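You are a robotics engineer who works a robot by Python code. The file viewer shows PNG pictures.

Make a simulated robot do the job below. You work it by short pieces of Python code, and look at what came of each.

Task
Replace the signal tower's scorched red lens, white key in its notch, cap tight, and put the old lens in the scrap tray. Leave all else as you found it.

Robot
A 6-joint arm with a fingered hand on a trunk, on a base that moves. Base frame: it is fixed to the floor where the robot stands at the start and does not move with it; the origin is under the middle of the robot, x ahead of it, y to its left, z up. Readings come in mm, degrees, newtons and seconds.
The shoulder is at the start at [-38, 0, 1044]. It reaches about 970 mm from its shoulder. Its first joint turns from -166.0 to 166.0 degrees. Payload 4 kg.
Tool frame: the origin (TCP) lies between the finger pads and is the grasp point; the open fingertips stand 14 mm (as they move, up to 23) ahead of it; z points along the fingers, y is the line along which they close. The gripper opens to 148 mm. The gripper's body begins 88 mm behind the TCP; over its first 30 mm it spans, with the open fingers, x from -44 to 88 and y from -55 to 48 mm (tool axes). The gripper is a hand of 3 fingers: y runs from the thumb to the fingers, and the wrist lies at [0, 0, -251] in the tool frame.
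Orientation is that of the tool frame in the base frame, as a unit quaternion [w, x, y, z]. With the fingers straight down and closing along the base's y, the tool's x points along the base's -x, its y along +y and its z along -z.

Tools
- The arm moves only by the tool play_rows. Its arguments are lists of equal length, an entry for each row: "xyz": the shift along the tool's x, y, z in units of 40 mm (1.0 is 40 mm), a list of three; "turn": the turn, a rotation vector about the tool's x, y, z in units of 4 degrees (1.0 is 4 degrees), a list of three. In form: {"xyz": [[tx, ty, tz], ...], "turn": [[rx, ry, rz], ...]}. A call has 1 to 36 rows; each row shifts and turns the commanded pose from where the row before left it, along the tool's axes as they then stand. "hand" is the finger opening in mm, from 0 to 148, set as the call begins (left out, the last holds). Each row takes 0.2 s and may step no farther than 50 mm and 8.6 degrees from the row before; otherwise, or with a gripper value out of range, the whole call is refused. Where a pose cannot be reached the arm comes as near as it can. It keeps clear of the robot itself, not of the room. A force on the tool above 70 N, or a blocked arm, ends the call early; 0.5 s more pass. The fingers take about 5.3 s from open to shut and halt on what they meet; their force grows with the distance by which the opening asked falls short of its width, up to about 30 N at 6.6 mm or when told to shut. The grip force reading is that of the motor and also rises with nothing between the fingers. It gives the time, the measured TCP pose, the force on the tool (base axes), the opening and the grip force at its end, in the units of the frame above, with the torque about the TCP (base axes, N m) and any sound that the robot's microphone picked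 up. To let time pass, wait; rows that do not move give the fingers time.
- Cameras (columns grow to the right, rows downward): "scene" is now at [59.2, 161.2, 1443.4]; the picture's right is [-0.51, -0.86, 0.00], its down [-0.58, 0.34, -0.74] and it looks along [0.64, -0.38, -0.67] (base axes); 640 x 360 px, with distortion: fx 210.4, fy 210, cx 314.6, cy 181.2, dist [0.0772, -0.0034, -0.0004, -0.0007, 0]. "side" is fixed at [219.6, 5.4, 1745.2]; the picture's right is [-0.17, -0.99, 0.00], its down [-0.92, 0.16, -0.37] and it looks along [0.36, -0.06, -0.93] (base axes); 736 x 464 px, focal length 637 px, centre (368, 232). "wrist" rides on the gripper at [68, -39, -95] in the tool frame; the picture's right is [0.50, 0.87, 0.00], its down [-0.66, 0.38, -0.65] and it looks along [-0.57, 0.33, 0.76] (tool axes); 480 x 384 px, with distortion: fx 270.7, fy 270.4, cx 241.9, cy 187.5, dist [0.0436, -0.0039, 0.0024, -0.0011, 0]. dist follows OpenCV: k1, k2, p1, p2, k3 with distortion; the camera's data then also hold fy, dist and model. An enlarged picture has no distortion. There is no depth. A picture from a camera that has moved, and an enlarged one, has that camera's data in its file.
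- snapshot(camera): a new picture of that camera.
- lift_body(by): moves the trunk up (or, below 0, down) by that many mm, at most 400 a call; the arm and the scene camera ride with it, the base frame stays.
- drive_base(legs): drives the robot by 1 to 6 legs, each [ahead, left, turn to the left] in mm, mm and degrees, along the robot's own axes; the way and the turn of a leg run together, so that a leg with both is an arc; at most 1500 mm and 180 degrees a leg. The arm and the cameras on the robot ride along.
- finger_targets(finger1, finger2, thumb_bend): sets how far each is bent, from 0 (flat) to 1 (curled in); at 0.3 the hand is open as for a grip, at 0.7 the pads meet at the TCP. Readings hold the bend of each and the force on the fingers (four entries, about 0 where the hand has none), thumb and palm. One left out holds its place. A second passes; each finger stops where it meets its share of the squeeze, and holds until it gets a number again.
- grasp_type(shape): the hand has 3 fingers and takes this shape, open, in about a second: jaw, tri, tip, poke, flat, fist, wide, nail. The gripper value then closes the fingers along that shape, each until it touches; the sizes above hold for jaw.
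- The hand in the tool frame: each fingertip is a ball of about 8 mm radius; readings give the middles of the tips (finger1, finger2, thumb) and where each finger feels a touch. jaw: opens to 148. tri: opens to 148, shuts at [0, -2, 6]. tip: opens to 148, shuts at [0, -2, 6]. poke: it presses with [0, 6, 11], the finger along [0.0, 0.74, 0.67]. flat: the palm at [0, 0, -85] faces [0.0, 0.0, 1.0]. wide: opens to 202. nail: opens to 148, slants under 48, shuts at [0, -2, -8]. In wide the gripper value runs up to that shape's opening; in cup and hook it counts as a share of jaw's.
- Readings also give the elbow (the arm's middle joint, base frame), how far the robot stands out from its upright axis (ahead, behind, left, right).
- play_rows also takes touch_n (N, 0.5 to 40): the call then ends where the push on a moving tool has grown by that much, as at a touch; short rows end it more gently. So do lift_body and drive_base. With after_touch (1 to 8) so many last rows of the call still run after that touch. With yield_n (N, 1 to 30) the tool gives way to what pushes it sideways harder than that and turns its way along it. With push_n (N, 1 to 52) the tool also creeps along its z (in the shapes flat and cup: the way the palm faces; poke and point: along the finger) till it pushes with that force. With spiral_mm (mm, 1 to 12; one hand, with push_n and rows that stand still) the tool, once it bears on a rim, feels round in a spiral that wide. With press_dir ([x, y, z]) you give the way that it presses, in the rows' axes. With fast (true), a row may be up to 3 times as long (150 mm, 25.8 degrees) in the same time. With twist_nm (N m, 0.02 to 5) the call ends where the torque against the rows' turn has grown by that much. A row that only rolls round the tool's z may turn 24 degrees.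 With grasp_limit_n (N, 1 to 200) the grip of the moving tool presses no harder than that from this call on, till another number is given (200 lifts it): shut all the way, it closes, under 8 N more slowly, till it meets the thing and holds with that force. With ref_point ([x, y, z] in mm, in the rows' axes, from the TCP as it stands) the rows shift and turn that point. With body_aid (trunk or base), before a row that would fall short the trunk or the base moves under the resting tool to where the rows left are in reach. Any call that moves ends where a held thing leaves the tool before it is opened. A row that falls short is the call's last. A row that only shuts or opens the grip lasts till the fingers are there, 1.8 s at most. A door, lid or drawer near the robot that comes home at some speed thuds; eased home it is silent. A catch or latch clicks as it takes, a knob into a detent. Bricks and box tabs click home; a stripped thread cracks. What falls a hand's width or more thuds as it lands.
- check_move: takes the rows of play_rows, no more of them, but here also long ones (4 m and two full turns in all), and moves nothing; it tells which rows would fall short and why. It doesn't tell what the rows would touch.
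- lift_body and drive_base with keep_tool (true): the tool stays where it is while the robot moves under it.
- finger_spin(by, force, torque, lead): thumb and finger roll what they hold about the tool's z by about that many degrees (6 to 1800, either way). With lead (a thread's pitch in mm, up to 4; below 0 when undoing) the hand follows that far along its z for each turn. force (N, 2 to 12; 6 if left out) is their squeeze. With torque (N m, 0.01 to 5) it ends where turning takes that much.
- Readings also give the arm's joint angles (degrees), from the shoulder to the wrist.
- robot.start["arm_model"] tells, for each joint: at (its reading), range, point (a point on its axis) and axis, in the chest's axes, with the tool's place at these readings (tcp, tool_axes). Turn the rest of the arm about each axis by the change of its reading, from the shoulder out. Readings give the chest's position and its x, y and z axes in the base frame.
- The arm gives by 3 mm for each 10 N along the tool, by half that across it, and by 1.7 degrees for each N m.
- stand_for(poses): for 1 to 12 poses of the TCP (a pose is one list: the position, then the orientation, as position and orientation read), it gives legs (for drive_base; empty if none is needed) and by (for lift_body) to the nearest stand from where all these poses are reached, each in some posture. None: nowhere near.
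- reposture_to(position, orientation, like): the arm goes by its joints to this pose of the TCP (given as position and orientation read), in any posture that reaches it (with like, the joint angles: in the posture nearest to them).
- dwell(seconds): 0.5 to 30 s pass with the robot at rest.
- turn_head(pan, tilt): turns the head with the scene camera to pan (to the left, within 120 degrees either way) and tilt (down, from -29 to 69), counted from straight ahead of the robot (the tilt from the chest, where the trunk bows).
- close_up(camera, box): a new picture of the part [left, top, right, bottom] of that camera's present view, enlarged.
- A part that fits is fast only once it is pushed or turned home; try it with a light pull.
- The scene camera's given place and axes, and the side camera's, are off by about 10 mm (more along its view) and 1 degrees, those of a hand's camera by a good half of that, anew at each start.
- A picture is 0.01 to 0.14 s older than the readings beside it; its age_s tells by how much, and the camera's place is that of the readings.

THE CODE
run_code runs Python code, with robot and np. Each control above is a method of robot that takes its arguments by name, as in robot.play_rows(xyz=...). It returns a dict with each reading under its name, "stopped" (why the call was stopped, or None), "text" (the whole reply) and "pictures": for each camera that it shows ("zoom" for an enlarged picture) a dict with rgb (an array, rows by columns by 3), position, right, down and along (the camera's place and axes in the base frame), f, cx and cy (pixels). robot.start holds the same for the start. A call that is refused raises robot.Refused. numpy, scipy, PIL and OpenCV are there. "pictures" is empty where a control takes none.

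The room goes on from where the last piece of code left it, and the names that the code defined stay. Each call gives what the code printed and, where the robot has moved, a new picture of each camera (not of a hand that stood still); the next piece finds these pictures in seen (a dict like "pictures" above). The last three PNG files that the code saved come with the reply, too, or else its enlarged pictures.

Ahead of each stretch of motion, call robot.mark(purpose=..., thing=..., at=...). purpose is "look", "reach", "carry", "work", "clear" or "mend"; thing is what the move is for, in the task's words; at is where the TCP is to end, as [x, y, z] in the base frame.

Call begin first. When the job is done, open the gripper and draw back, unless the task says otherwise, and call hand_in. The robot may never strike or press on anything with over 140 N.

Request:
begin()

```text
The code runs in /workdir/runs/start0.
time: 0.0
position: [305.3, -161.5, 1113.2]
orientation: [0.0, -0.001, 1.0, 0.0]
contact_force: [0.2, 0.3, -0.6]
wrist_torque: [0.0, -0.01, -0.04]
finger_gap: 147.8
grasp_force: 0.0
shape: jaw
bend: [0.3, 0.3, 0.3]
finger forces: [0.0, 0.1, 0.1, 0.0, 0.0, 0.0]
fingertips: [[70.9, 41.2, 5.4], [-71.1, 41.0, 6.1], [1.2, -82.6, 5.8]]
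joint angles: [29.9, -9.6, 0.0, 105.7, 5.3, 75.0, -120.9]
elbow: [8.2, 10.6, 1416.5]
trunk travel left (down, up): [-195.0, 122.0]
robot x, y, heading: [3.5, 1.2, -0.2]
stands out: [388.0, 310.0, 362.0, 260.0]
chest position: [-67.7, -0.2, 1049.4]
chest axes: [[0.9836, 0.0, -0.1806], [0.0, 1.0, 0.0], [0.1806, 0.0, 0.9836]]
head pan, tilt: [-30.5, 42.4]
at 0 s; pictures: scene, wrist, side
```

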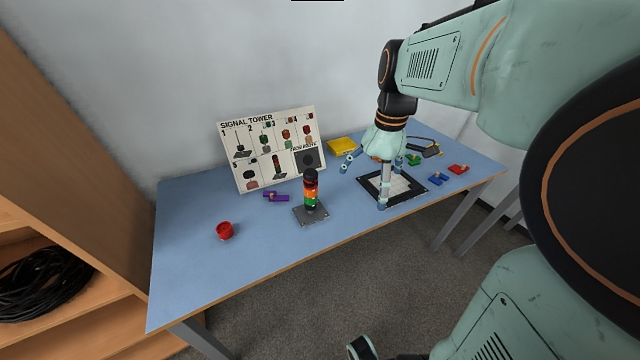

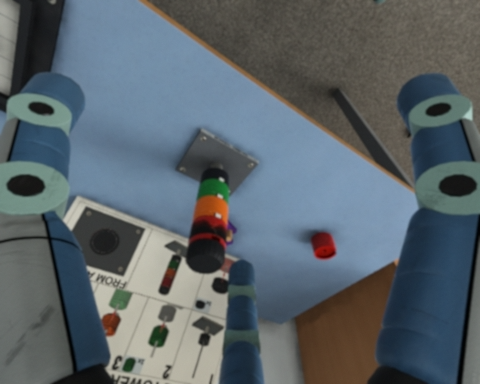

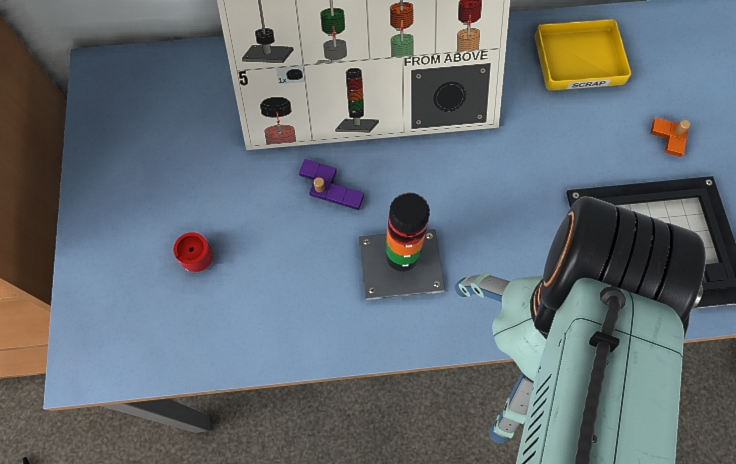

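```python
from PIL import Image
import json
def save(p,name): Image.fromarray(p['rgb']).save(name)
print(robot.start.keys())
print(robot.start['arm_model'])
r=robot.close_up(camera='scene', box=[205,95,335,200]); p=r['pictures']['zoom']; save(p,'a1.png'); print(p['rgb'].shape, {k:v for k,v in p.items() if k!='rgb'})
r=robot.close_up(camera='side', box=[340,180,470,310]); p=r['pictures']['zoom']; save(p,'a2.png'); print(p['rgb'].shape, {k:v for k,v in p.items() if k!='rgb'}); zs_t=p
r=robot.close_up(camera='side', box=[152,212,232,292]); p=r['pictures']['zoom']; save(p,'a3.png'); zs_l=p; print(p['rgb'].shape, {k:v for k,v in p.items() if k!='rgb'})
```

```text
dict_keys(['stopped', 'text', 'time', 'position', 'orientation', 'contact_force', 'wrist_torque', 'finger_gap', 'grasp_force', 'shape', 'bend', 'finger forces', 'fingertips', 'joint angles', 'elbow', 'trunk travel left (down, up)', 'robot x, y, heading', 'stands out', 'chest position', 'chest axes', 'head pan, tilt', 'pictures', 'arm_model'])
{'at': [29.92, -9.6, 0.0, 105.66, 5.34, 74.95, -120.9], 'range': [[-164.0, 164.0], [-84.0, 118.0], [0.0, 0.0], [2.0, 147.0], [-164.0, 164.0], [-115.0, 115.0], [-172.0, 172.0]], 'point': [[30.0, 0.0, -167.5], [30.0, 0.0, 0.0], [13.8, 9.3, 110.7], [8.4, 12.4, 375.5], [107.2, -44.4, 401.6], [309.7, -161.0, 376.8], [322.3, -161.0, 308.0]], 'axis': [[0.0, 0.0, -1.0], [0.4988, 0.8667, 0.0], [0.0, 0.0, 0.0], [0.4988, 0.8667, 0.0], [0.8618, -0.4961, -0.1056], [0.5052, 0.858, 0.0925], [0.1805, -0.0003, -0.9836]], 'slides': [False, False, False, False, False, False, False], 'tcp': [355.0, -161.1, 130.2], 'tool_axes': [[-0.9836, 0.0, -0.1805], [0.0001, 1.0, -0.0002], [0.1805, -0.0003, -0.9836]]}
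(358, 640, 3) {'position': array([  59.2,  161.2, 1443.4]), 'right': array([-0.5081, -0.8613,  0.    ]), 'down': array([-0.5812,  0.3429, -0.738 ]), 'along': array([ 0.6356, -0.375 , -0.6748]), 'f': 725.4, 'cx': 469.7, 'cy': 293.5, 'age_s': 0.041}
(464, 736, 3) {'position': array([ 219.6,    5.4, 1745.2]), 'right': array([-0.1698, -0.9855,  0.    ]), 'down': array([-0.9171,  0.158 , -0.366 ]), 'along': array([ 0.3607, -0.0621, -0.9306]), 'f': 2275.1, 'cx': 235.9, 'cy': 185.6, 'age_s': 0.101}
(464, 736, 3) {'position': array([ 219.6,    5.4, 1745.2]), 'right': array([-0.1698, -0.9855,  0.    ]), 'down': array([-0.9171,  0.158 , -0.366 ]), 'along': array([ 0.3607, -0.0621, -0.9306]), 'f': 3697.0, 'cx': 1388.8, 'cy': 116.0, 'age_s': 0.101}
at 0 s; pictures: a1.png, a2.png, a3.png
```

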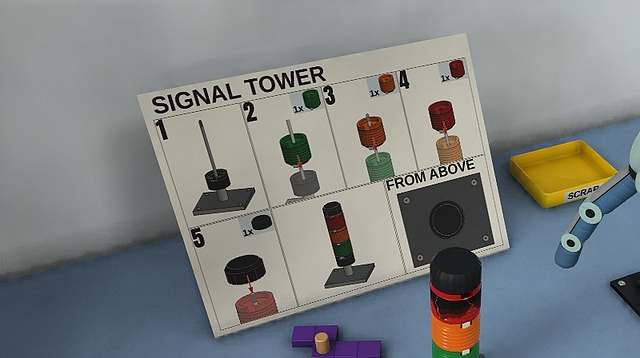

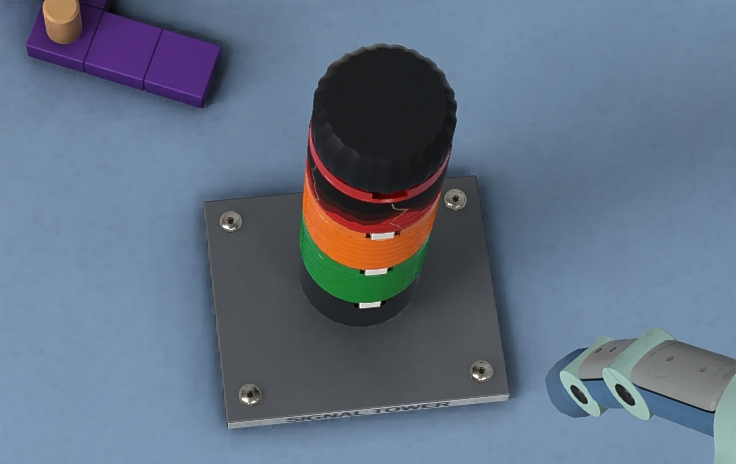

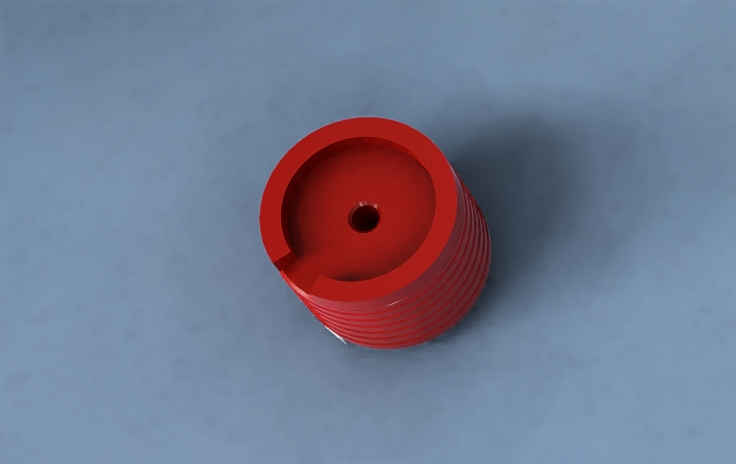

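```python
def cu(cam,box,name=None):
    r=robot.close_up(camera=cam, box=box); p=r['pictures']['zoom']
    if name: save(p,name)
    return p
def info(p): print(p['rgb'].shape, {k:v for k,v in p.items() if k!='rgb'})
zc_t=cu('scene',[270,165,350,230],'a1.png'); info(zc_t)
zc_l=cu('scene',[200,212,250,248],'a2.png'); info(zc_l)
p=cu('side',[220,0,510,150],'a3.png')
```

```text
(358, 640, 3) {'position': array([  59.2,  161.2, 1443.4]), 'right': array([-0.5081, -0.8613,  0.    ]), 'down': array([-0.5812,  0.3429, -0.738 ]), 'along': array([ 0.6356, -0.375 , -0.6748]), 'f': 1161.6, 'cx': 345.0, 'cy': 89.6, 'age_s': 0.041}
(358, 640, 3) {'position': array([  59.2,  161.2, 1443.4]), 'right': array([-0.5081, -0.8613,  0.    ]), 'down': array([-0.5812,  0.3429, -0.738 ]), 'along': array([ 0.6356, -0.375 , -0.6748]), 'f': 2105.8, 'cx': 1198.1, 'cy': -302.3, 'age_s': 0.041}
at 0 s; pictures: a1.png, a2.png, a3.png
```

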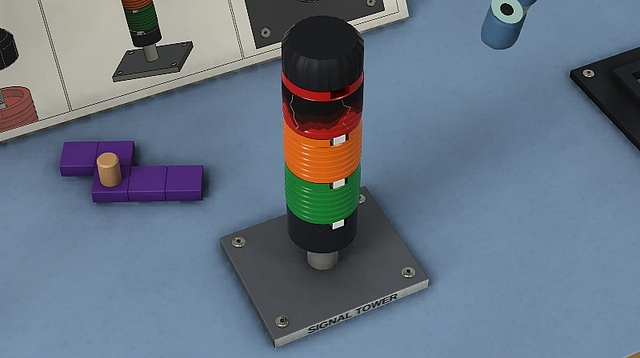

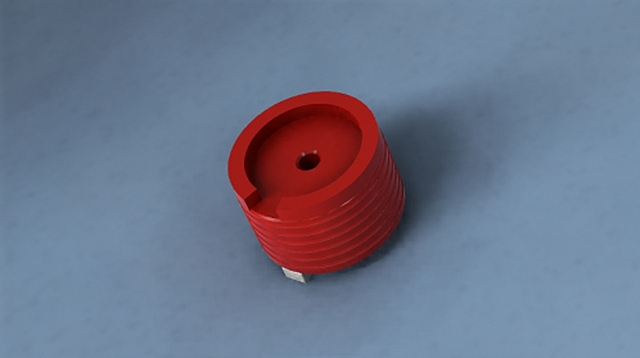

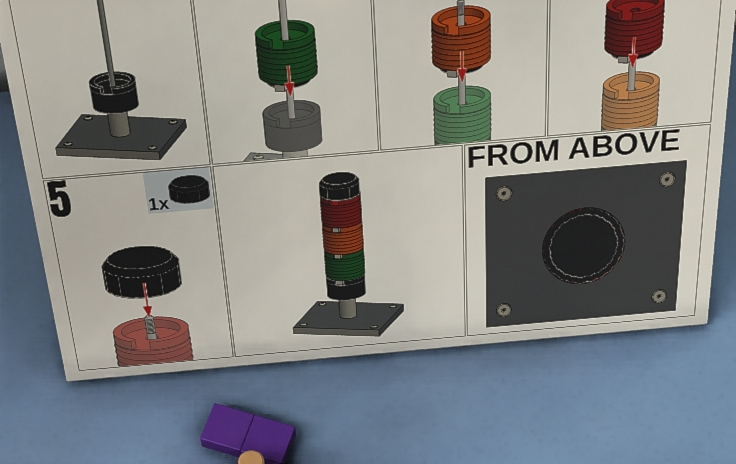

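```python
zw_t=cu('wrist',[140,115,290,285],'a1.png'); info(zw_t)
zw_l=cu('wrist',[290,215,356,275],'a2.png'); info(zw_l)
p=cu('scene',[225,105,325,170],'a3.png')
```

```text
(384, 480, 3) {'position': array([ 238.9, -198.9, 1208.3]), 'right': array([-4.997e-01,  8.662e-01,  8.000e-04]), 'down': array([0.6557, 0.3777, 0.6538]), 'along': array([ 0.566 ,  0.3272, -0.7566]), 'f': 614.4, 'cx': 300.1, 'cy': 164.3, 'age_s': 0.031}
(384, 480, 3) {'position': array([ 238.9, -198.9, 1208.3]), 'right': array([-4.997e-01,  8.662e-01,  8.000e-04]), 'down': array([0.6557, 0.3777, 0.6538]), 'along': array([ 0.566 ,  0.3272, -0.7566]), 'f': 1741.8, 'cx': -278.3, 'cy': -175.4, 'age_s': 0.031}
at 0 s; pictures: a1.png, a2.png, a3.png
```

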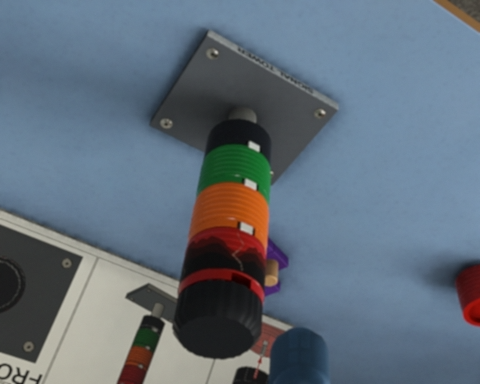

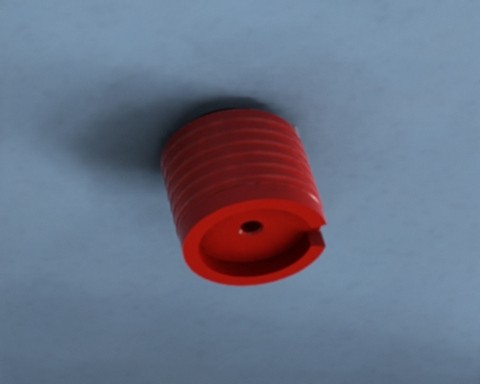

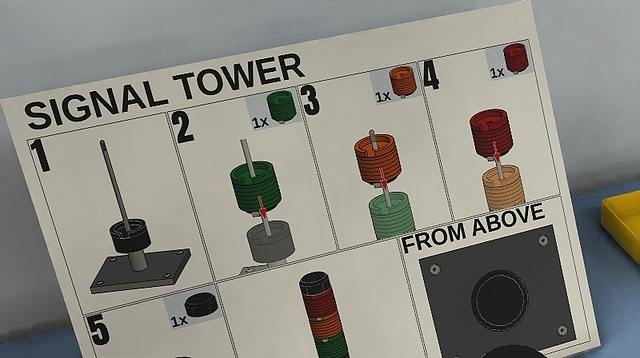

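```python
def ray(p,u,v):
    d=p['along']+p['right']*(u-p['cx'])/p['f']+p['down']*(v-p['cy'])/p.get('fy',p['f'])
    return np.array(p['position'],float), d/np.linalg.norm(d)
def tri(obs):
    A=np.zeros((3,3));b=np.zeros(3);R=[]
    for p,u,v in obs:
        o,d=ray(p,u,v);M=np.eye(3)-np.outer(d,d);A+=M;b+=M@o;R.append((o,M))
    X=np.linalg.solve(A,b)
    return X.round(1),[round(float(np.linalg.norm(M@(X-o))),1) for o,M in R]
def proj(p,X):
    d=np.array(X,float)-p['position']; z=d@p['along']
    return np.stack([p['cx']+p['f']*(d@p['right'])/z, p['cy']+p['f']*(d@p['down'])/z],-1)
def onz(p,u,v,z):
    o,d=ray(p,u,v);return (o+d*(z-o[2])/d[2])
pts={
'scrFL':[(zs_t,250,394),(zc_t,281.5,321),(zw_t,320.5,113)],
'scrFR':[(zs_t,482,371),(zc_t,408,272),(zw_t,213,53)],
'scrBR':[(zs_t,455,199),(zw_t,166,124)],
'scrBL':[(zs_t,231,221),(zc_t,238.5,242)],
'key3':[(zs_t,382,236),(zc_t,339,141),(zw_t,246,228)],
'key2':[(zs_t,376,272),(zc_t,338.5,184),(zw_t,250,184)],
'key1':[(zs_t,370,305),(zc_t,337.5,224),(zw_t,254,146)],
'captop':[(zs_t,385,99),(zc_t,323,37),(zw_t,218,335)],
'lenshole':[(zs_l,365,217),(zc_l,308,161),(zw_l,250,227)],
}
for k,o in pts.items():
    print(k,tri(o), [tri([o[i],o[j]])[0] for i in range(len(o)) for j in range(i)])
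```

```text
scrFL (array([484.7, -41.9, 807.7]), [5.7, 2.5, 3.5]) [array([493.7, -46.5, 789.8]), array([481.6, -44. , 816.5]), array([482.2, -39.2, 809. ])]
scrFR (array([ 479.9, -140.3,  802.7]), [7.4, 3.2, 4.5]) [array([ 489.9, -148.8,  781.7]), array([ 474.1, -141.4,  818.3]), array([ 477.5, -136.2,  804.3])]
scrBR (array([ 554.8, -146.5,  813.7]), [4.9, 4.9]) [array([ 554.8, -146.5,  813.7])]
scrBL (array([575.2, -53.1, 785.9]), [0.5, 0.5]) [array([575.2, -53.1, 785.9])]
key3 (array([496.8, -92.6, 944.8]), [6.7, 4.8, 4.3]) [array([ 508.5, -100.5,  923.7]), array([494.3, -94. , 953. ]), array([492.5, -89.3, 946.9])]
key2 (array([496.8, -92.6, 905.3]), [6.5, 4.1, 4.1]) [array([507.7, -99.9, 885. ]), array([493.7, -94.1, 914.4]), array([493.2, -89.3, 907.2])]
key1 (array([496.8, -92.2, 865.9]), [6.5, 3.4, 4.0]) [array([507. , -99.1, 846.4]), array([493.1, -93.9, 875.7]), array([493.8, -88.9, 867.5])]
captop (array([ 522.2,  -95. , 1008.5]), [8.3, 5.3, 5.8]) [array([ 537.3, -104.7,  987.1]), array([ 522.3,  -95.3, 1013. ]), array([ 513.2,  -91.5, 1012.4])]
lenshole (array([583.5, 210.6, 840.6]), [4.1, 4.1, 1.9]) [array([590.5, 211.5, 830. ]), array([586.2, 213.6, 839.1]), array([577.5, 207.3, 844.5])]
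at 0 s; pictures: none, as the robot has not moved
```

```python
from scipy.spatial.transform import Rotation as Rot
import cv2
def Rq(q): return Rot.from_quat([q[1],q[2],q[3],q[0]]).as_matrix()
s0=robot.start
def tips(r):
    return np.array(r['position'])+np.array(r['fingertips'])@Rq(r['orientation']).T
T=tips(s0); print(T)
def mark(p,Xs,name,col=(255,255,0),rad=None):
    im=p['rgb'].copy()
    for X in Xs:
        u,v=proj(p,X); 
        cv2.drawMarker(im,(int(round(u)),int(round(v))),col,cv2.MARKER_CROSS,8,1)
        if rad:
            z=(np.array(X)-p['position'])@p['along']
            cv2.circle(im,(int(round(u)),int(round(v))),int(rad*p['f']/z),col,1)
    Image.fromarray(im).save(name)
zs_h=cu('side',[430,260,570,450]); mark(zs_h,T,'a1.png',rad=8)
zc_h=cu('scene',[330,140,420,215]); mark(zc_h,T,'a2.png',rad=8)
zw_h=cu('wrist',[0,0,480,384]); mark(zw_h,T,'a3.png',rad=8); info(zw_h)
info(s0['pictures']['wrist'])
```

```text
[[ 234.31774188 -120.44188226 1107.8       ]
 [ 376.31785788 -120.35788214 1107.1       ]
 [ 304.26520223 -244.1022348  1107.4       ]]
(384, 480, 3) {'position': array([ 238.9, -198.9, 1208.3]), 'right': array([-4.997e-01,  8.662e-01,  8.000e-04]), 'down': array([0.6557, 0.3777, 0.6538]), 'along': array([ 0.566 ,  0.3272, -0.7566]), 'f': 276.0, 'cx': 241.0, 'cy': 188.5, 'age_s': 0.031}
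(384, 480, 3) {'position': array([ 238.9, -198.9, 1208.3]), 'right': array([-4.997e-01,  8.662e-01,  8.000e-04]), 'down': array([0.6557, 0.3777, 0.6538]), 'along': array([ 0.566 ,  0.3272, -0.7566]), 'f': 270.7, 'cx': 241.9, 'cy': 187.5, 'fy': 270.4, 'dist': array([ 0.0436, -0.0039,  0.0024, -0.0011,  0.    ]), 'model': 'radial', 'age_s': 0.031}
at 0 s; pictures: a1.png, a2.png, a3.png
```

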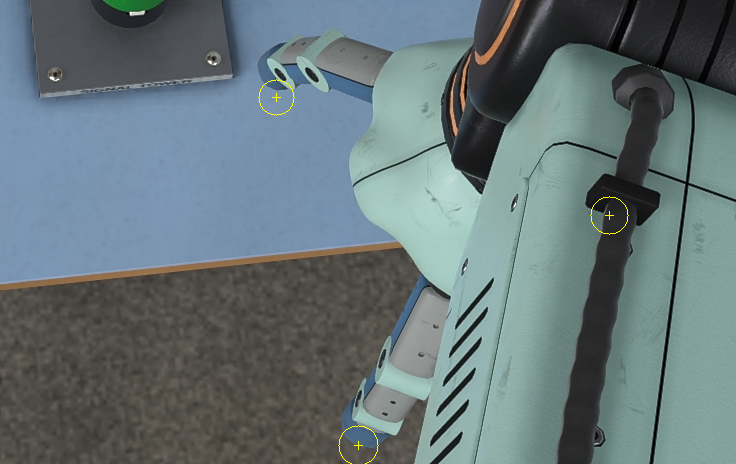

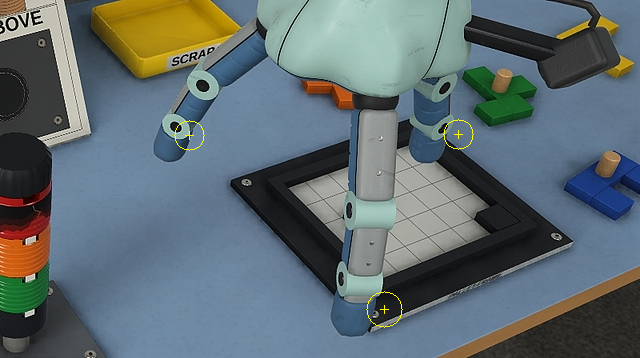

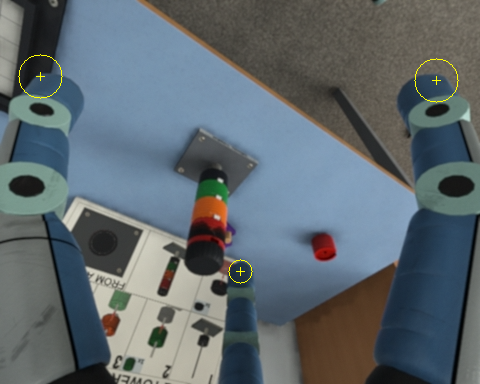

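```python
zw_th=cu('wrist',[0,50,140,162]); mark(zw_th,T,'b1.png',rad=8)
zw_f1=cu('wrist',[340,50,480,162]); mark(zw_f1,T,'b2.png',rad=8)
zw_f2=cu('wrist',[200,245,280,309]); mark(zw_f2,T,'b3.png',rad=8)
def cat(names,out,axis=1):
    Image.fromarray(np.concatenate([np.array(Image.open(n)) for n in names],axis)).save(out)
zs_f2=cu('side',[440,255,540,318]); mark(zs_f2,T,'b4.png',rad=8)
zs_f1=cu('side',[460,390,560,453]); mark(zs_f1,T,'b5.png',rad=8)
zc_f2=cu('scene',[325,152,375,180]); mark(zc_f2,T,'b6.png',rad=8)
zc_f1=cu('scene',[358,187,408,215]); mark(zc_f1,T,'b7.png',rad=8)
cat(['b1.png','b2.png','b3.png'],'a1.png');cat(['b4.png','b5.png'],'a2.png');cat(['b6.png','b7.png'],'a3.png')
for i in range(4):
    r=robot.snapshot(camera='wrist'); print(r.keys()); print(r.get('fingertips'))
```

```text
dict_keys(['stopped', 'text', 'taken', 'pictures'])
None
dict_keys(['stopped', 'text', 'taken', 'pictures'])
None
dict_keys(['stopped', 'text', 'taken', 'pictures'])
None
dict_keys(['stopped', 'text', 'taken', 'pictures'])
None
at 0 s; pictures: a1.png, a2.png, a3.png
```

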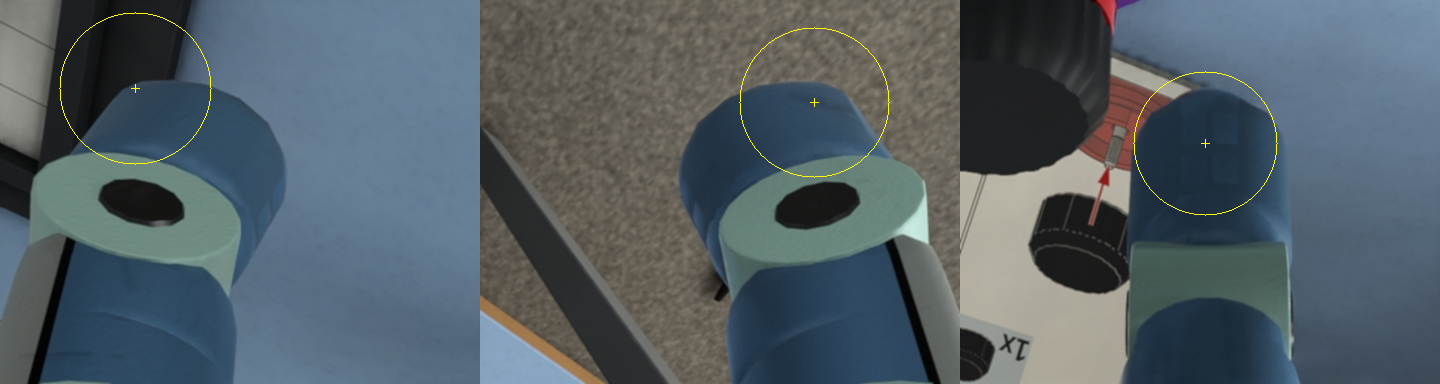

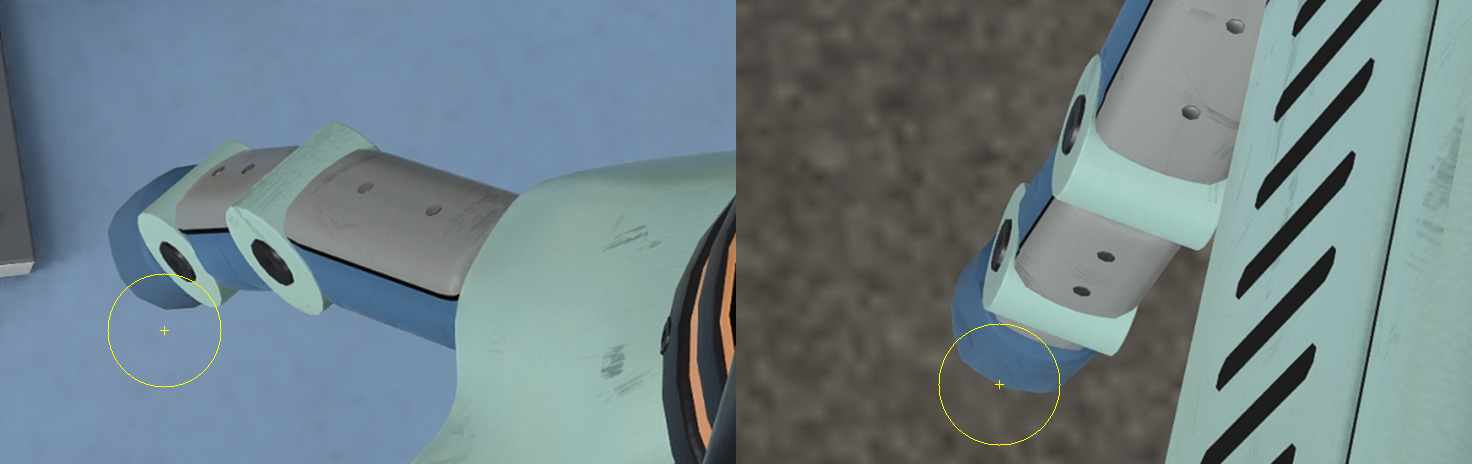

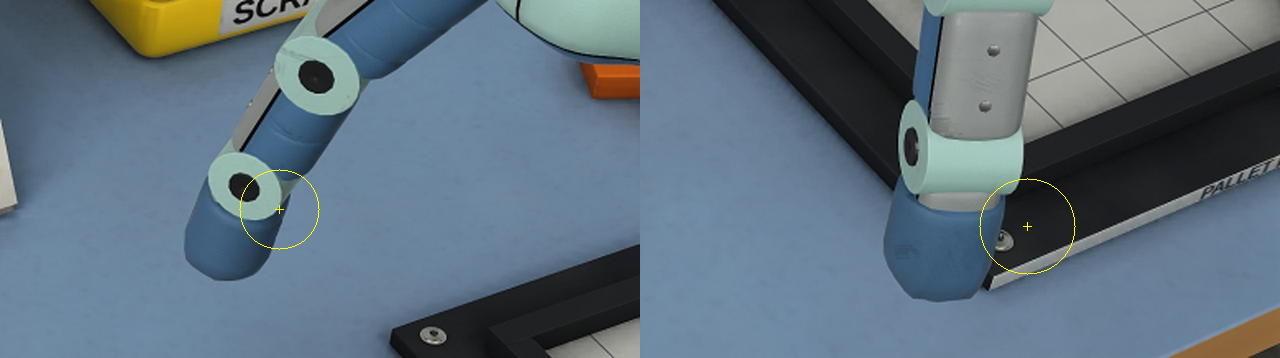

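```python
def cuX(cam,X,half,P=None):
    P=P or (seen if 'seen' in globals() and seen and cam in seen else s0['pictures'])
    p=P[cam]; d=np.array(X,float)-p['position']; z=d@p['along']; x=d@p['right']/z; y=d@p['down']/z
    if 'dist' in p:
        k=p['dist']; r2=x*x+y*y; g=1+k[0]*r2+k[1]*r2*r2; x,y=x*g+2*k[2]*x*y+k[3]*(r2+2*x*x), y*g+k[2]*(r2+2*y*y)+2*k[3]*x*y
    u=p['cx']+p['f']*x; v=p['cy']+p['f']*y; H,W=p['rgb'].shape[:2]
    hw=half; hh=half*H/W
    u=min(max(u,hw),W-hw); v=min(max(v,hh),H-hh)
    return cu(cam,[int(round(u-hw)),int(round(v-hh)),int(round(u+hw)),int(round(v+hh))])
zs_tray=cu('side',[500,0,736,215],'a1.png')
zc_tray=cu('scene',[315,125,435,205],'a2.png')
zs_full=cu('side',[0,0,736,464]); zc_full=cu('scene',[130,130,340,345],'a3.png')
```

```text
at 0 s; pictures: a1.png, a2.png, a3.png
```

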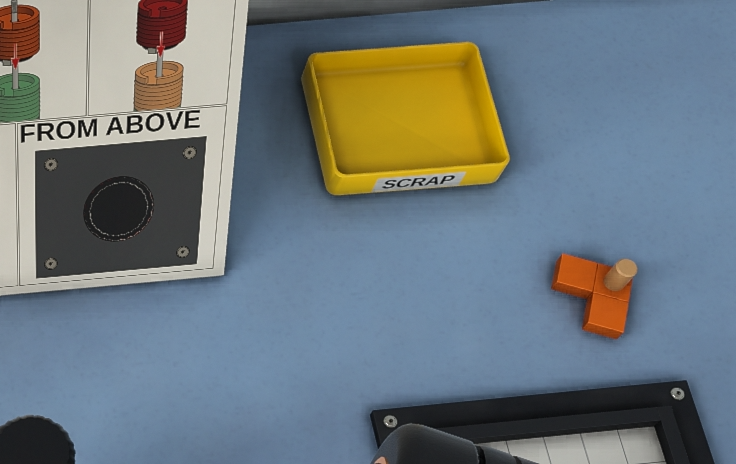

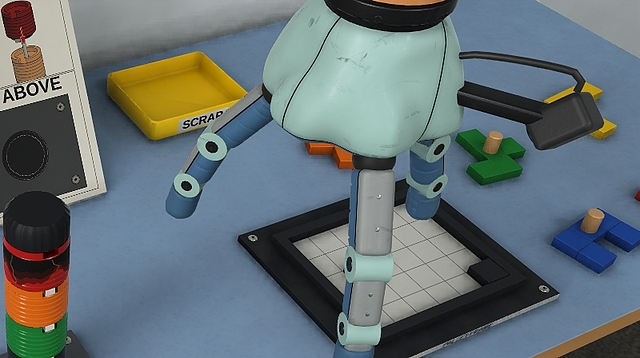

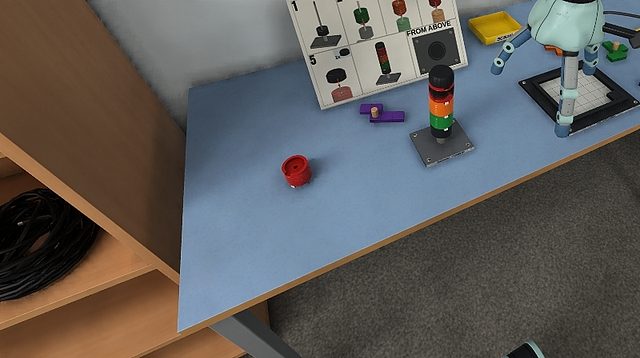

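```python
from scipy.optimize import least_squares
for p in [zs_t,zs_l,zs_h,zs_f1,zs_f2,zs_tray,zs_full]: p['cam']='side'
for p in [zc_t,zc_l,zc_h,zc_f1,zc_f2,zc_tray,zc_full]: p['cam']='scene'
for p in [zw_t,zw_l,zw_h,zw_th,zw_f1,zw_f2]: p['cam']='wrist'
_cu=cu
def cu(cam,box,name=None):
    p=_cu(cam,box,name); p['cam']=cam; return p
CAL={c:np.zeros(6) for c in ['side','scene','wrist']}
def fix(p,cal=None):
    e=(cal or CAL)[p['cam']]
    R=np.stack([p['right'],p['down'],p['along']],1)
    R2=R@Rot.from_rotvec(np.radians(e[3:])).as_matrix()
    q=dict(p); q['position']=p['position']+R@e[:3]; q['right'],q['down'],q['along']=R2.T
    return q
P={k:[(p,u,v,1.0) for p,u,v in o] for k,o in pts.items()}
P['captop']=[(p,u,v,2.5) for p,u,v in pts['captop']]
P['lenshole']=[(p,u,v,2.) for p,u,v in pts['lenshole']]
P['tabFL']=[(zs_full,44,408,1),(zc_full,177,332,1)]
P['tabBL']=[(zs_full,71,49,1.5),(zc_full,189,89,1.5)]
P['palscr']=[(zs_tray,390,421,1),(zc_f2,433,335,2)]
P['cardTR']=[(zs_tray,189,153,1),(zc_tray,60,107,1),(zw_t,28,349,1)]
P['cardBR']=[(zs_tray,183,252,1),(zc_tray,75,179,1),(zw_t,67,263,1)]
P['knob']=[(zs_t,61,8,2),(zc_t,108,159,2)]
# hand features: (pic,u,v,sigma,state,finger,kind,side)
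HF=[(zw_th,141,202,3,s0,2,'D',1),(zw_f1,337,205,3,s0,0,'D',-1),(zw_h,26,186,1,s0,2,'M',1),(zw_h,457,186,1,s0,0,'M',-1),
(zs_f2,177,262,2,s0,1,'D',-1),(zs_f2,272,263,2,s0,1,'M',-1),(zs_f1,267,245,2,s0,0,'D',1),(zs_f1,339,124,2,s0,0,'M',1),
(zc_f2,244,187,2,s0,1,'D',-1),(zc_f2,316,76,2,s0,1,'M',-1),(zc_f1,270,146,2,s0,0,'D',1),(zc_h,349,211,1.5,s0,0,'M',1),(zc_h,443,129,1.5,s0,2,'D',1),(zc_h,444,88,1.5,s0,2,'M',1),
(zw_th,190,165,20,s0,2,'T',0),(zw_f1,295,167,20,s0,0,'T',0),(zw_f2,248,165,12,s0,1,'T',0),(zs_f2,175,240,10,s0,1,'T',0),(zs_f1,289,322,10,s0,0,'T',0),(zc_f2,229,238,7,s0,1,'T',0),(zc_f1,302,250,7,s0,0,'T',0)]
PHI=np.radians([30,150,270])
def handpt(st,fi,r,z,w):
    a=PHI[fi]; t=np.array([r*np.cos(a)-w*np.sin(a), r*np.sin(a)+w*np.cos(a), z])
    return np.array(st['position'])+Rq(st['orientation'])@t
def BA(extra=None,verbose=True):
    names=list(P); X0=np.concatenate([tri([(fix(p),u,v) for p,u,v,s in P[k]])[0] for k in names])
    x0=np.concatenate([np.zeros(18),[78,-12,8,68,-38,9],X0])
    def res(x,show=False):
        cal={'side':x[0:6],'scene':x[6:12],'wrist':x[12:18]}
        h={'D':x[18:21],'M':x[21:24],'T':[82,6,0]}
        X={k:x[24+3*i:27+3*i] for i,k in enumerate(names)}
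        out=[]
        for c,s in [('side',1),('scene',1),('wrist',.55)]:
            out+=list(cal[c]/(s*np.array([6,6,10,.6,.6,.6])))
        for k in names:
            for p,u,v,s in P[k]:
                e=(proj(fix(p,cal),X[k])-[u,v])/s; out+=list(e)
                if show and abs(e).max()>2: print(k,p['cam'],e.round(1))
        for p,u,v,s,st,fi,kind,sd in HF:
            r_,z_,w_=h[kind]; e=(proj(fix(p,cal),handpt(st,fi,r_,z_,w_*sd))-[u,v])/s; out+=list(e)
            if show and abs(e).max()>2: print(kind,fi,p['cam'],e.round(1))
        for k in ['scrFR','scrBR','scrBL']: out.append((X[k][2]-X['scrFL'][2])/.3)
        for k in ['key2','key3']: out+=list((X[k][:2]-X['key1'][:2])/.5)
        out.append((X['tabFL'][2]-X['tabBL'][2])/.5)
        out.append((X['palscr'][2]-X['scrFL'][2])/4); out.append((X['scrFL'][2]-X['tabFL'][2]-9)/3)
        if extra: out+=extra(cal,X)
        if show: return cal,h,X
        return np.array(out)
    sol=least_squares(res,x0,loss='soft_l1',f_scale=2)
    cal,h,X=res(sol.x,True)
    C=np.linalg.inv(sol.jac.T@sol.jac); sd=np.sqrt(np.diag(C))
    if verbose:
        print('cost',sol.cost)
        for i,c in enumerate(cal): print(c,cal[c].round(2),sd[6*i:6*i+6].round(2))
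        print(h)
        for i,k in enumerate(names): print(k,X[k].round(1),sd[24+3*i:27+3*i].round(1))
    return cal,X
np.set_printoptions(suppress=True,precision=3,linewidth=160)
CAL,X=BA()
```

```text
cardTR side [-7.8  1.9]
cardTR scene [ -0.8 -16.5]
cardTR wrist [-107.3   -1.3]
cardBR side [-9.1  2.1]
cardBR scene [ -0.8 -18.6]
cardBR wrist [-97.1  -1.3]
cost 524.2518268146437
side [ 1.94 14.2  18.23  0.04 -0.07  0.14] [2.22 2.28 4.36 0.2  0.18 0.12]
scene [  7.75  -2.51 -20.76   0.15  -0.01  -0.81] [2.08 1.93 3.67 0.19 0.2  0.13]
wrist [-0.79 -3.88 -7.11  0.26  0.03  0.06] [0.42 0.69 1.09 0.17 0.18 0.12]
{'D': array([ 77.281, -14.994,   8.216]), 'M': array([ 65.724, -46.427,   8.787]), 'T': [82, 6, 0]}
scrFL [473.9 -45.  813.2] [2.2 1.3 3.8]
scrFR [ 467.  -141.9  813.2] [2.2 1.1 3.8]
scrBR [ 544.3 -146.8  813.1] [2.8 1.2 3.8]
scrBL [550.9 -50.3 813.2] [2.8 1.3 3.8]
key3 [484.3 -94.7 952.3] [1.8 0.9 2.2]
key2 [484.3 -94.7 913.1] [1.9 0.9 2.6]
key1 [484.3 -94.6 873.8] [1.9 0.9 2.9]
captop [ 510.   -97.1 1015.1] [2.2 1.  2.4]
lenshole [573.8 207.6 840.8] [3.  3.  3.8]
tabFL [387.  437.4 802.5] [2.3 5.2 4.8]
tabBL [999.7 397.9 802.5] [8.2 5.7 4.9]
palscr [ 570.7 -385.9  815.5] [3.5 2.9 4.8]
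cardTR [ 734.4 -248.5  944.9] [4.4 2.  3.1]
cardBR [ 692.6 -242.5  887.9] [4.4 2.1 3.8]
knob [650.4   6.8 839.3] [4.3 1.8 5.6]
at 0 s; pictures: none, as the robot has not moved
```

```python
P['cardTR']=[(zs_tray,189,153,1),(zc_tray,60,107,1)]
P['cardBR']=[(zs_tray,183,252,1),(zc_tray,75,179,1)]
P['cardTL']=[(zs_tray,51,163,1),(zw_t,28,349,1)]
P['cardBL']=[(zs_tray,51,263,1),(zw_t,67,263,1)]
CAL,X=BA()
```

```text
cost 16.871518641100764
side [ 0.65 11.34 17.42 -0.19  0.04  0.24] [2.16 2.15 4.33 0.19 0.17 0.11]
scene [  5.98  -4.82 -19.71  -0.08   0.2   -0.66] [1.94 1.84 3.63 0.18 0.18 0.12]
wrist [-1.17 -3.96 -7.    0.24  0.22 -0.09] [0.39 0.68 1.08 0.17 0.17 0.11]
{'D': array([ 77.264, -14.965,   8.232]), 'M': array([ 65.736, -46.33 ,   8.754]), 'T': [82, 6, 0]}
scrFL [472.  -45.  815.1] [2.  1.3 3.5]
scrFR [ 465.  -141.7  815.1] [2.  1.1 3.5]
scrBR [ 542.  -146.7  815.1] [2.6 1.2 3.5]
scrBL [548.7 -50.5 815.1] [2.6 1.3 3.5]
key3 [482.9 -94.7 953.6] [1.7 0.8 2.1]
key2 [482.8 -94.7 914.4] [1.8 0.9 2.4]
key1 [482.8 -94.6 875.1] [1.8 0.9 2.7]
captop [ 509.   -97.1 1015.8] [2.1 1.  2.4]
lenshole [571.5 206.5 843.4] [2.8 2.9 3.5]
tabFL [386.6 436.1 805.4] [2.1 5.  4.5]
tabBL [994.8 394.  805.4] [7.8 5.4 4.5]
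palscr [ 569.  -387.2  813.9] [3.3 2.8 4.5]
cardTR [ 763.8 -270.   899.2] [5.2 2.3 4.7]
cardBR [ 723.8 -266.9  831.4] [4.9 2.3 5.3]
knob [648.8   6.1 839.7] [4.2 1.8 5.4]
cardTL [ 771.2 -170.6  901.3] [4.5 1.3 3.3]
cardBL [ 732.7 -167.9  829.1] [4.5 1.5 4.1]
at 0 s; pictures: none, as the robot has not moved
```

```python
def circ(c,r,n=72,a0=0,a1=360):
    a=np.radians(np.linspace(a0,a1,n)); return np.array(c,float)+r*np.stack([np.cos(a),np.sin(a),0*a],1)
def over(p,curves,name=None,gain=1.0,sc=1,gamma=1.0):
    im=(np.clip((p['rgb']/255.)**gamma*gain,0,1)*255).astype(np.uint8)
    if sc!=1: im=cv2.resize(im,None,fx=sc,fy=sc,interpolation=cv2.INTER_CUBIC)
    im=np.ascontiguousarray(im); q=fix(p)
    cols=[(255,255,0),(0,255,255),(0,255,0),(255,0,255),(255,255,255),(255,128,0)]
    for i,C in enumerate(curves):
        for u,v in proj(q,np.atleast_2d(C)):
            cv2.circle(im,(int(round(u*sc*16)),int(round(v*sc*16))),8,cols[i%6],-1,cv2.LINE_AA,4)
    if name: Image.fromarray(im).save(name)
    return im
ax=np.mean([X[k] for k in ['scrFL','scrFR','scrBR','scrBL']],0)[:2]; print(ax)
t1=cu('scene',[281,165,341,199]); t2=cu('side',[345,185,468,263]); t3=cu('wrist',[160,200,256,277])
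cs=[circ([*ax,1017],20),circ([*ax,1011],25),circ([*ax,997],25),circ([*ax,957],25)]
for i,p in enumerate([t1,t2,t3]): over(p,cs,f'a{i+1}.png',gamma=.55,sc=2)
```

```text
[506.936 -96.005]
at 0 s; pictures: a1.png, a2.png, a3.png
```

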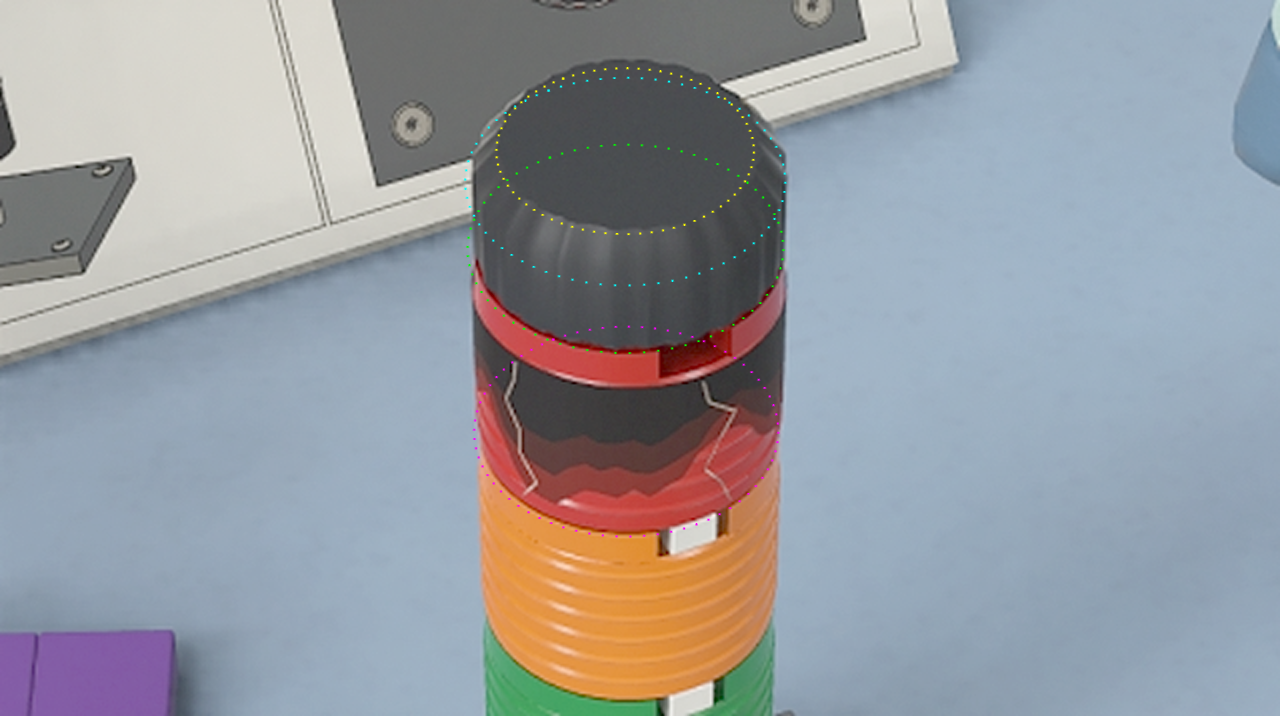

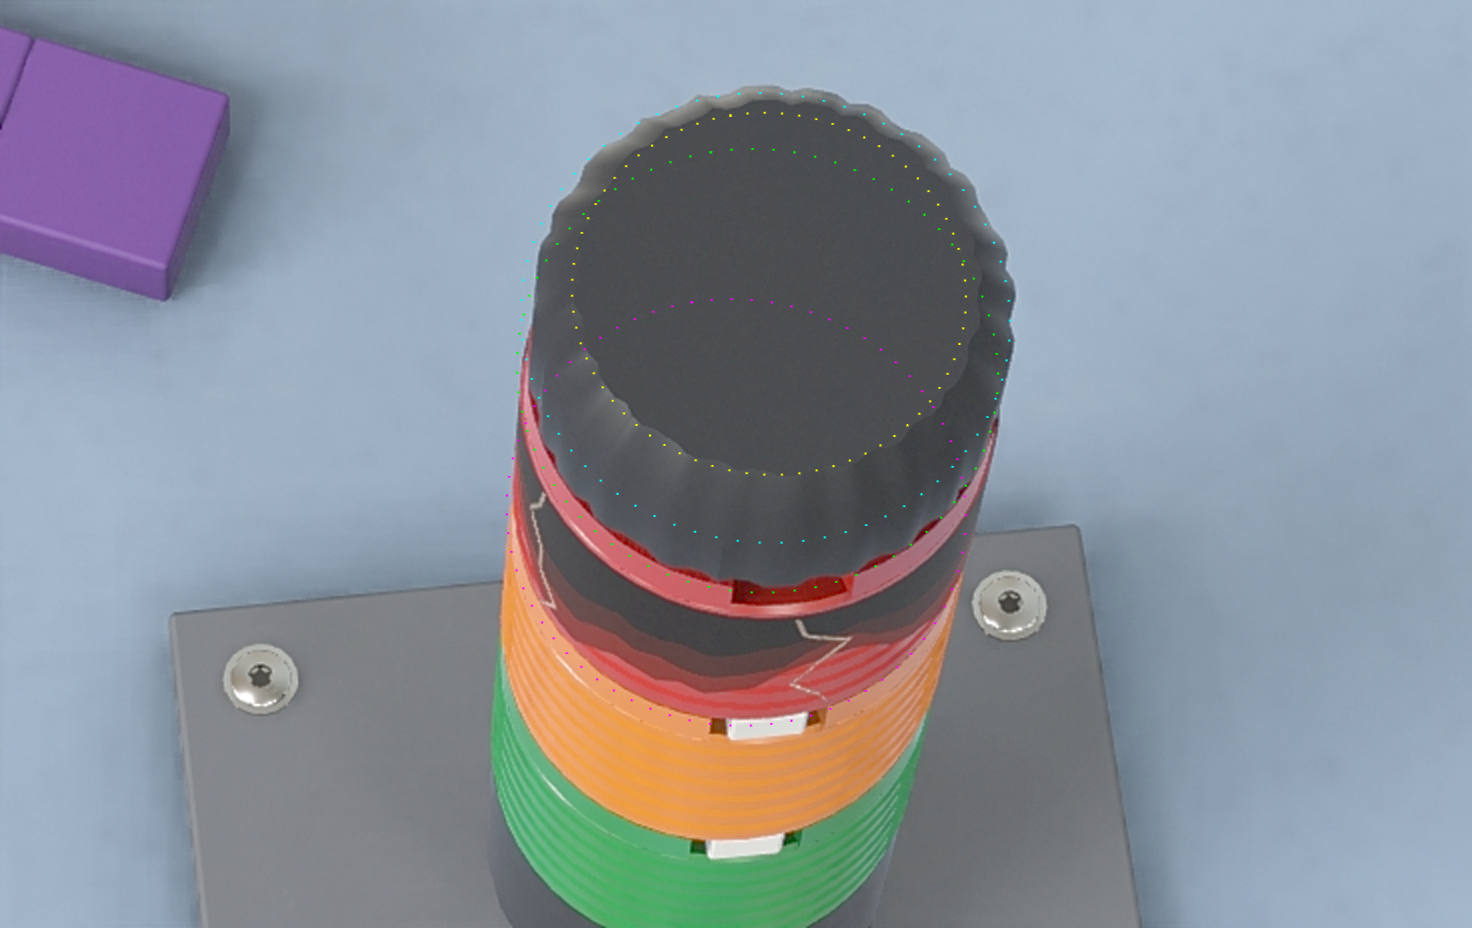

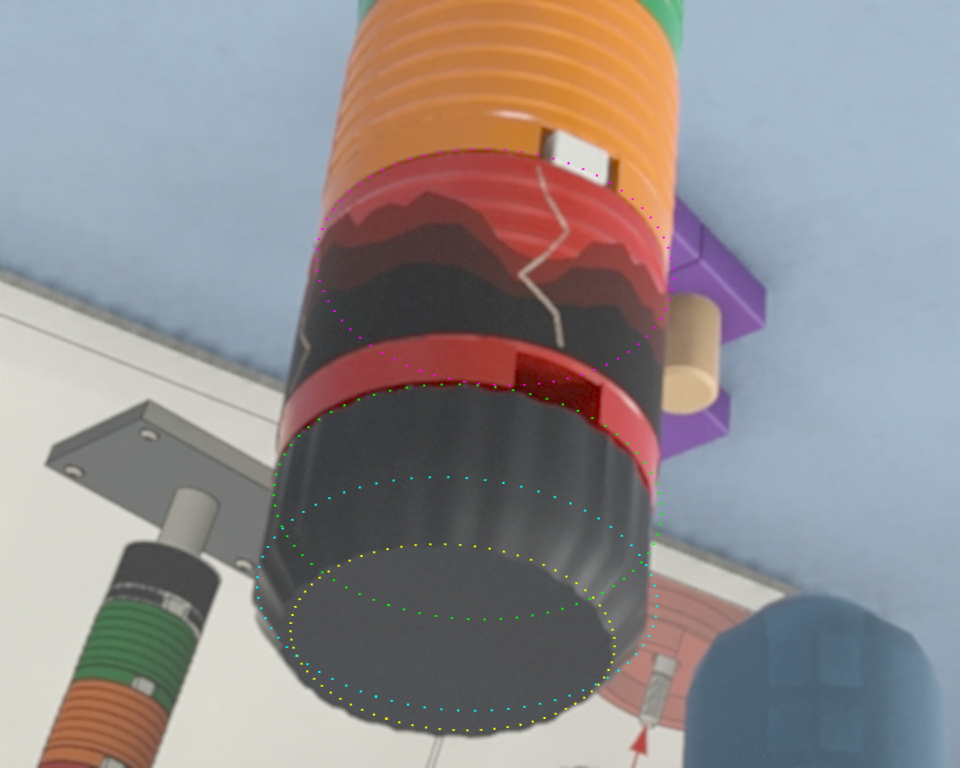

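```python
R0=np.diag([-1.,1,-1])
def RY(psi): return Rot.from_euler('z',psi,degrees=True).as_matrix()@R0
def quat(R):
    q=Rot.from_matrix(R).as_quat(); return [float(q[3]),float(q[0]),float(q[1]),float(q[2])]
def ftri(o): return tri([(fix(p),u,v) for p,u,v in o])
print('tray BL',ftri([(zs_tray,311,56),(zc_tray,109,77)]))
print('tray BR',ftri([(zs_tray,474,44),(zc_tray,200,53)]))
print('tray FL',ftri([(zs_tray,338,175),(zc_tray,152,123)]))
for u,v in [(311,56),(474,44),(338,175),(507,161)]: print(onz(fix(zs_tray),u,v,836))
print('edge',[onz(fix(zs_full),u,v,806) for u,v in [(44,408),(490,364),(730,339)]])
for poses in [[[507,-96,1030]+quat(RY(-255))],[[571,206,850]+quat(RY(-75))],[[850,-490,860]+quat(RY(-34))]]:
    print(robot.stand_for(poses=poses)['text'])
l1=cu('side',[131,213,254,291]); l2=cu('scene',[195,213,255,247])
cs=[circ([571.5,206.5,851],25),circ([571.5,206.5,851],19),circ([571.5,206.5,812],25),circ([571.5,206.5,844],4)]
for i,p in enumerate([l1,l2,zw_l]): over(p,cs,f'a{i+1}.png',gamma=.7,sc=2)
```

```text
tray BL (array([ 885.5, -413.3,  825.6]), [0.4, 0.4])
tray BR (array([ 871.7, -543.4,  829. ]), [0.2, 0.2])
tray FL (array([ 770.7, -400.2,  830.1]), [0.9, 0.9])
[ 878.045 -408.071  836.   ]
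[ 866.761 -538.969  836.   ]
[ 766.483 -398.283  836.   ]
[ 756.156 -529.38   836.   ]
edge [array([386.781, 435.737, 806.   ]), array([ 337.763, -192.687,  806.   ]), array([ 312.22 , -544.397,  806.   ])]
legs: []
by: 100.0
legs: [[75.0, 0.0, 0.0]]
by: 0.0
legs: [[300.0, -450.0, 0.0]]
by: -100.0
at 0 s; pictures: scene, wrist, side, a1.png, a2.png, a3.png
```

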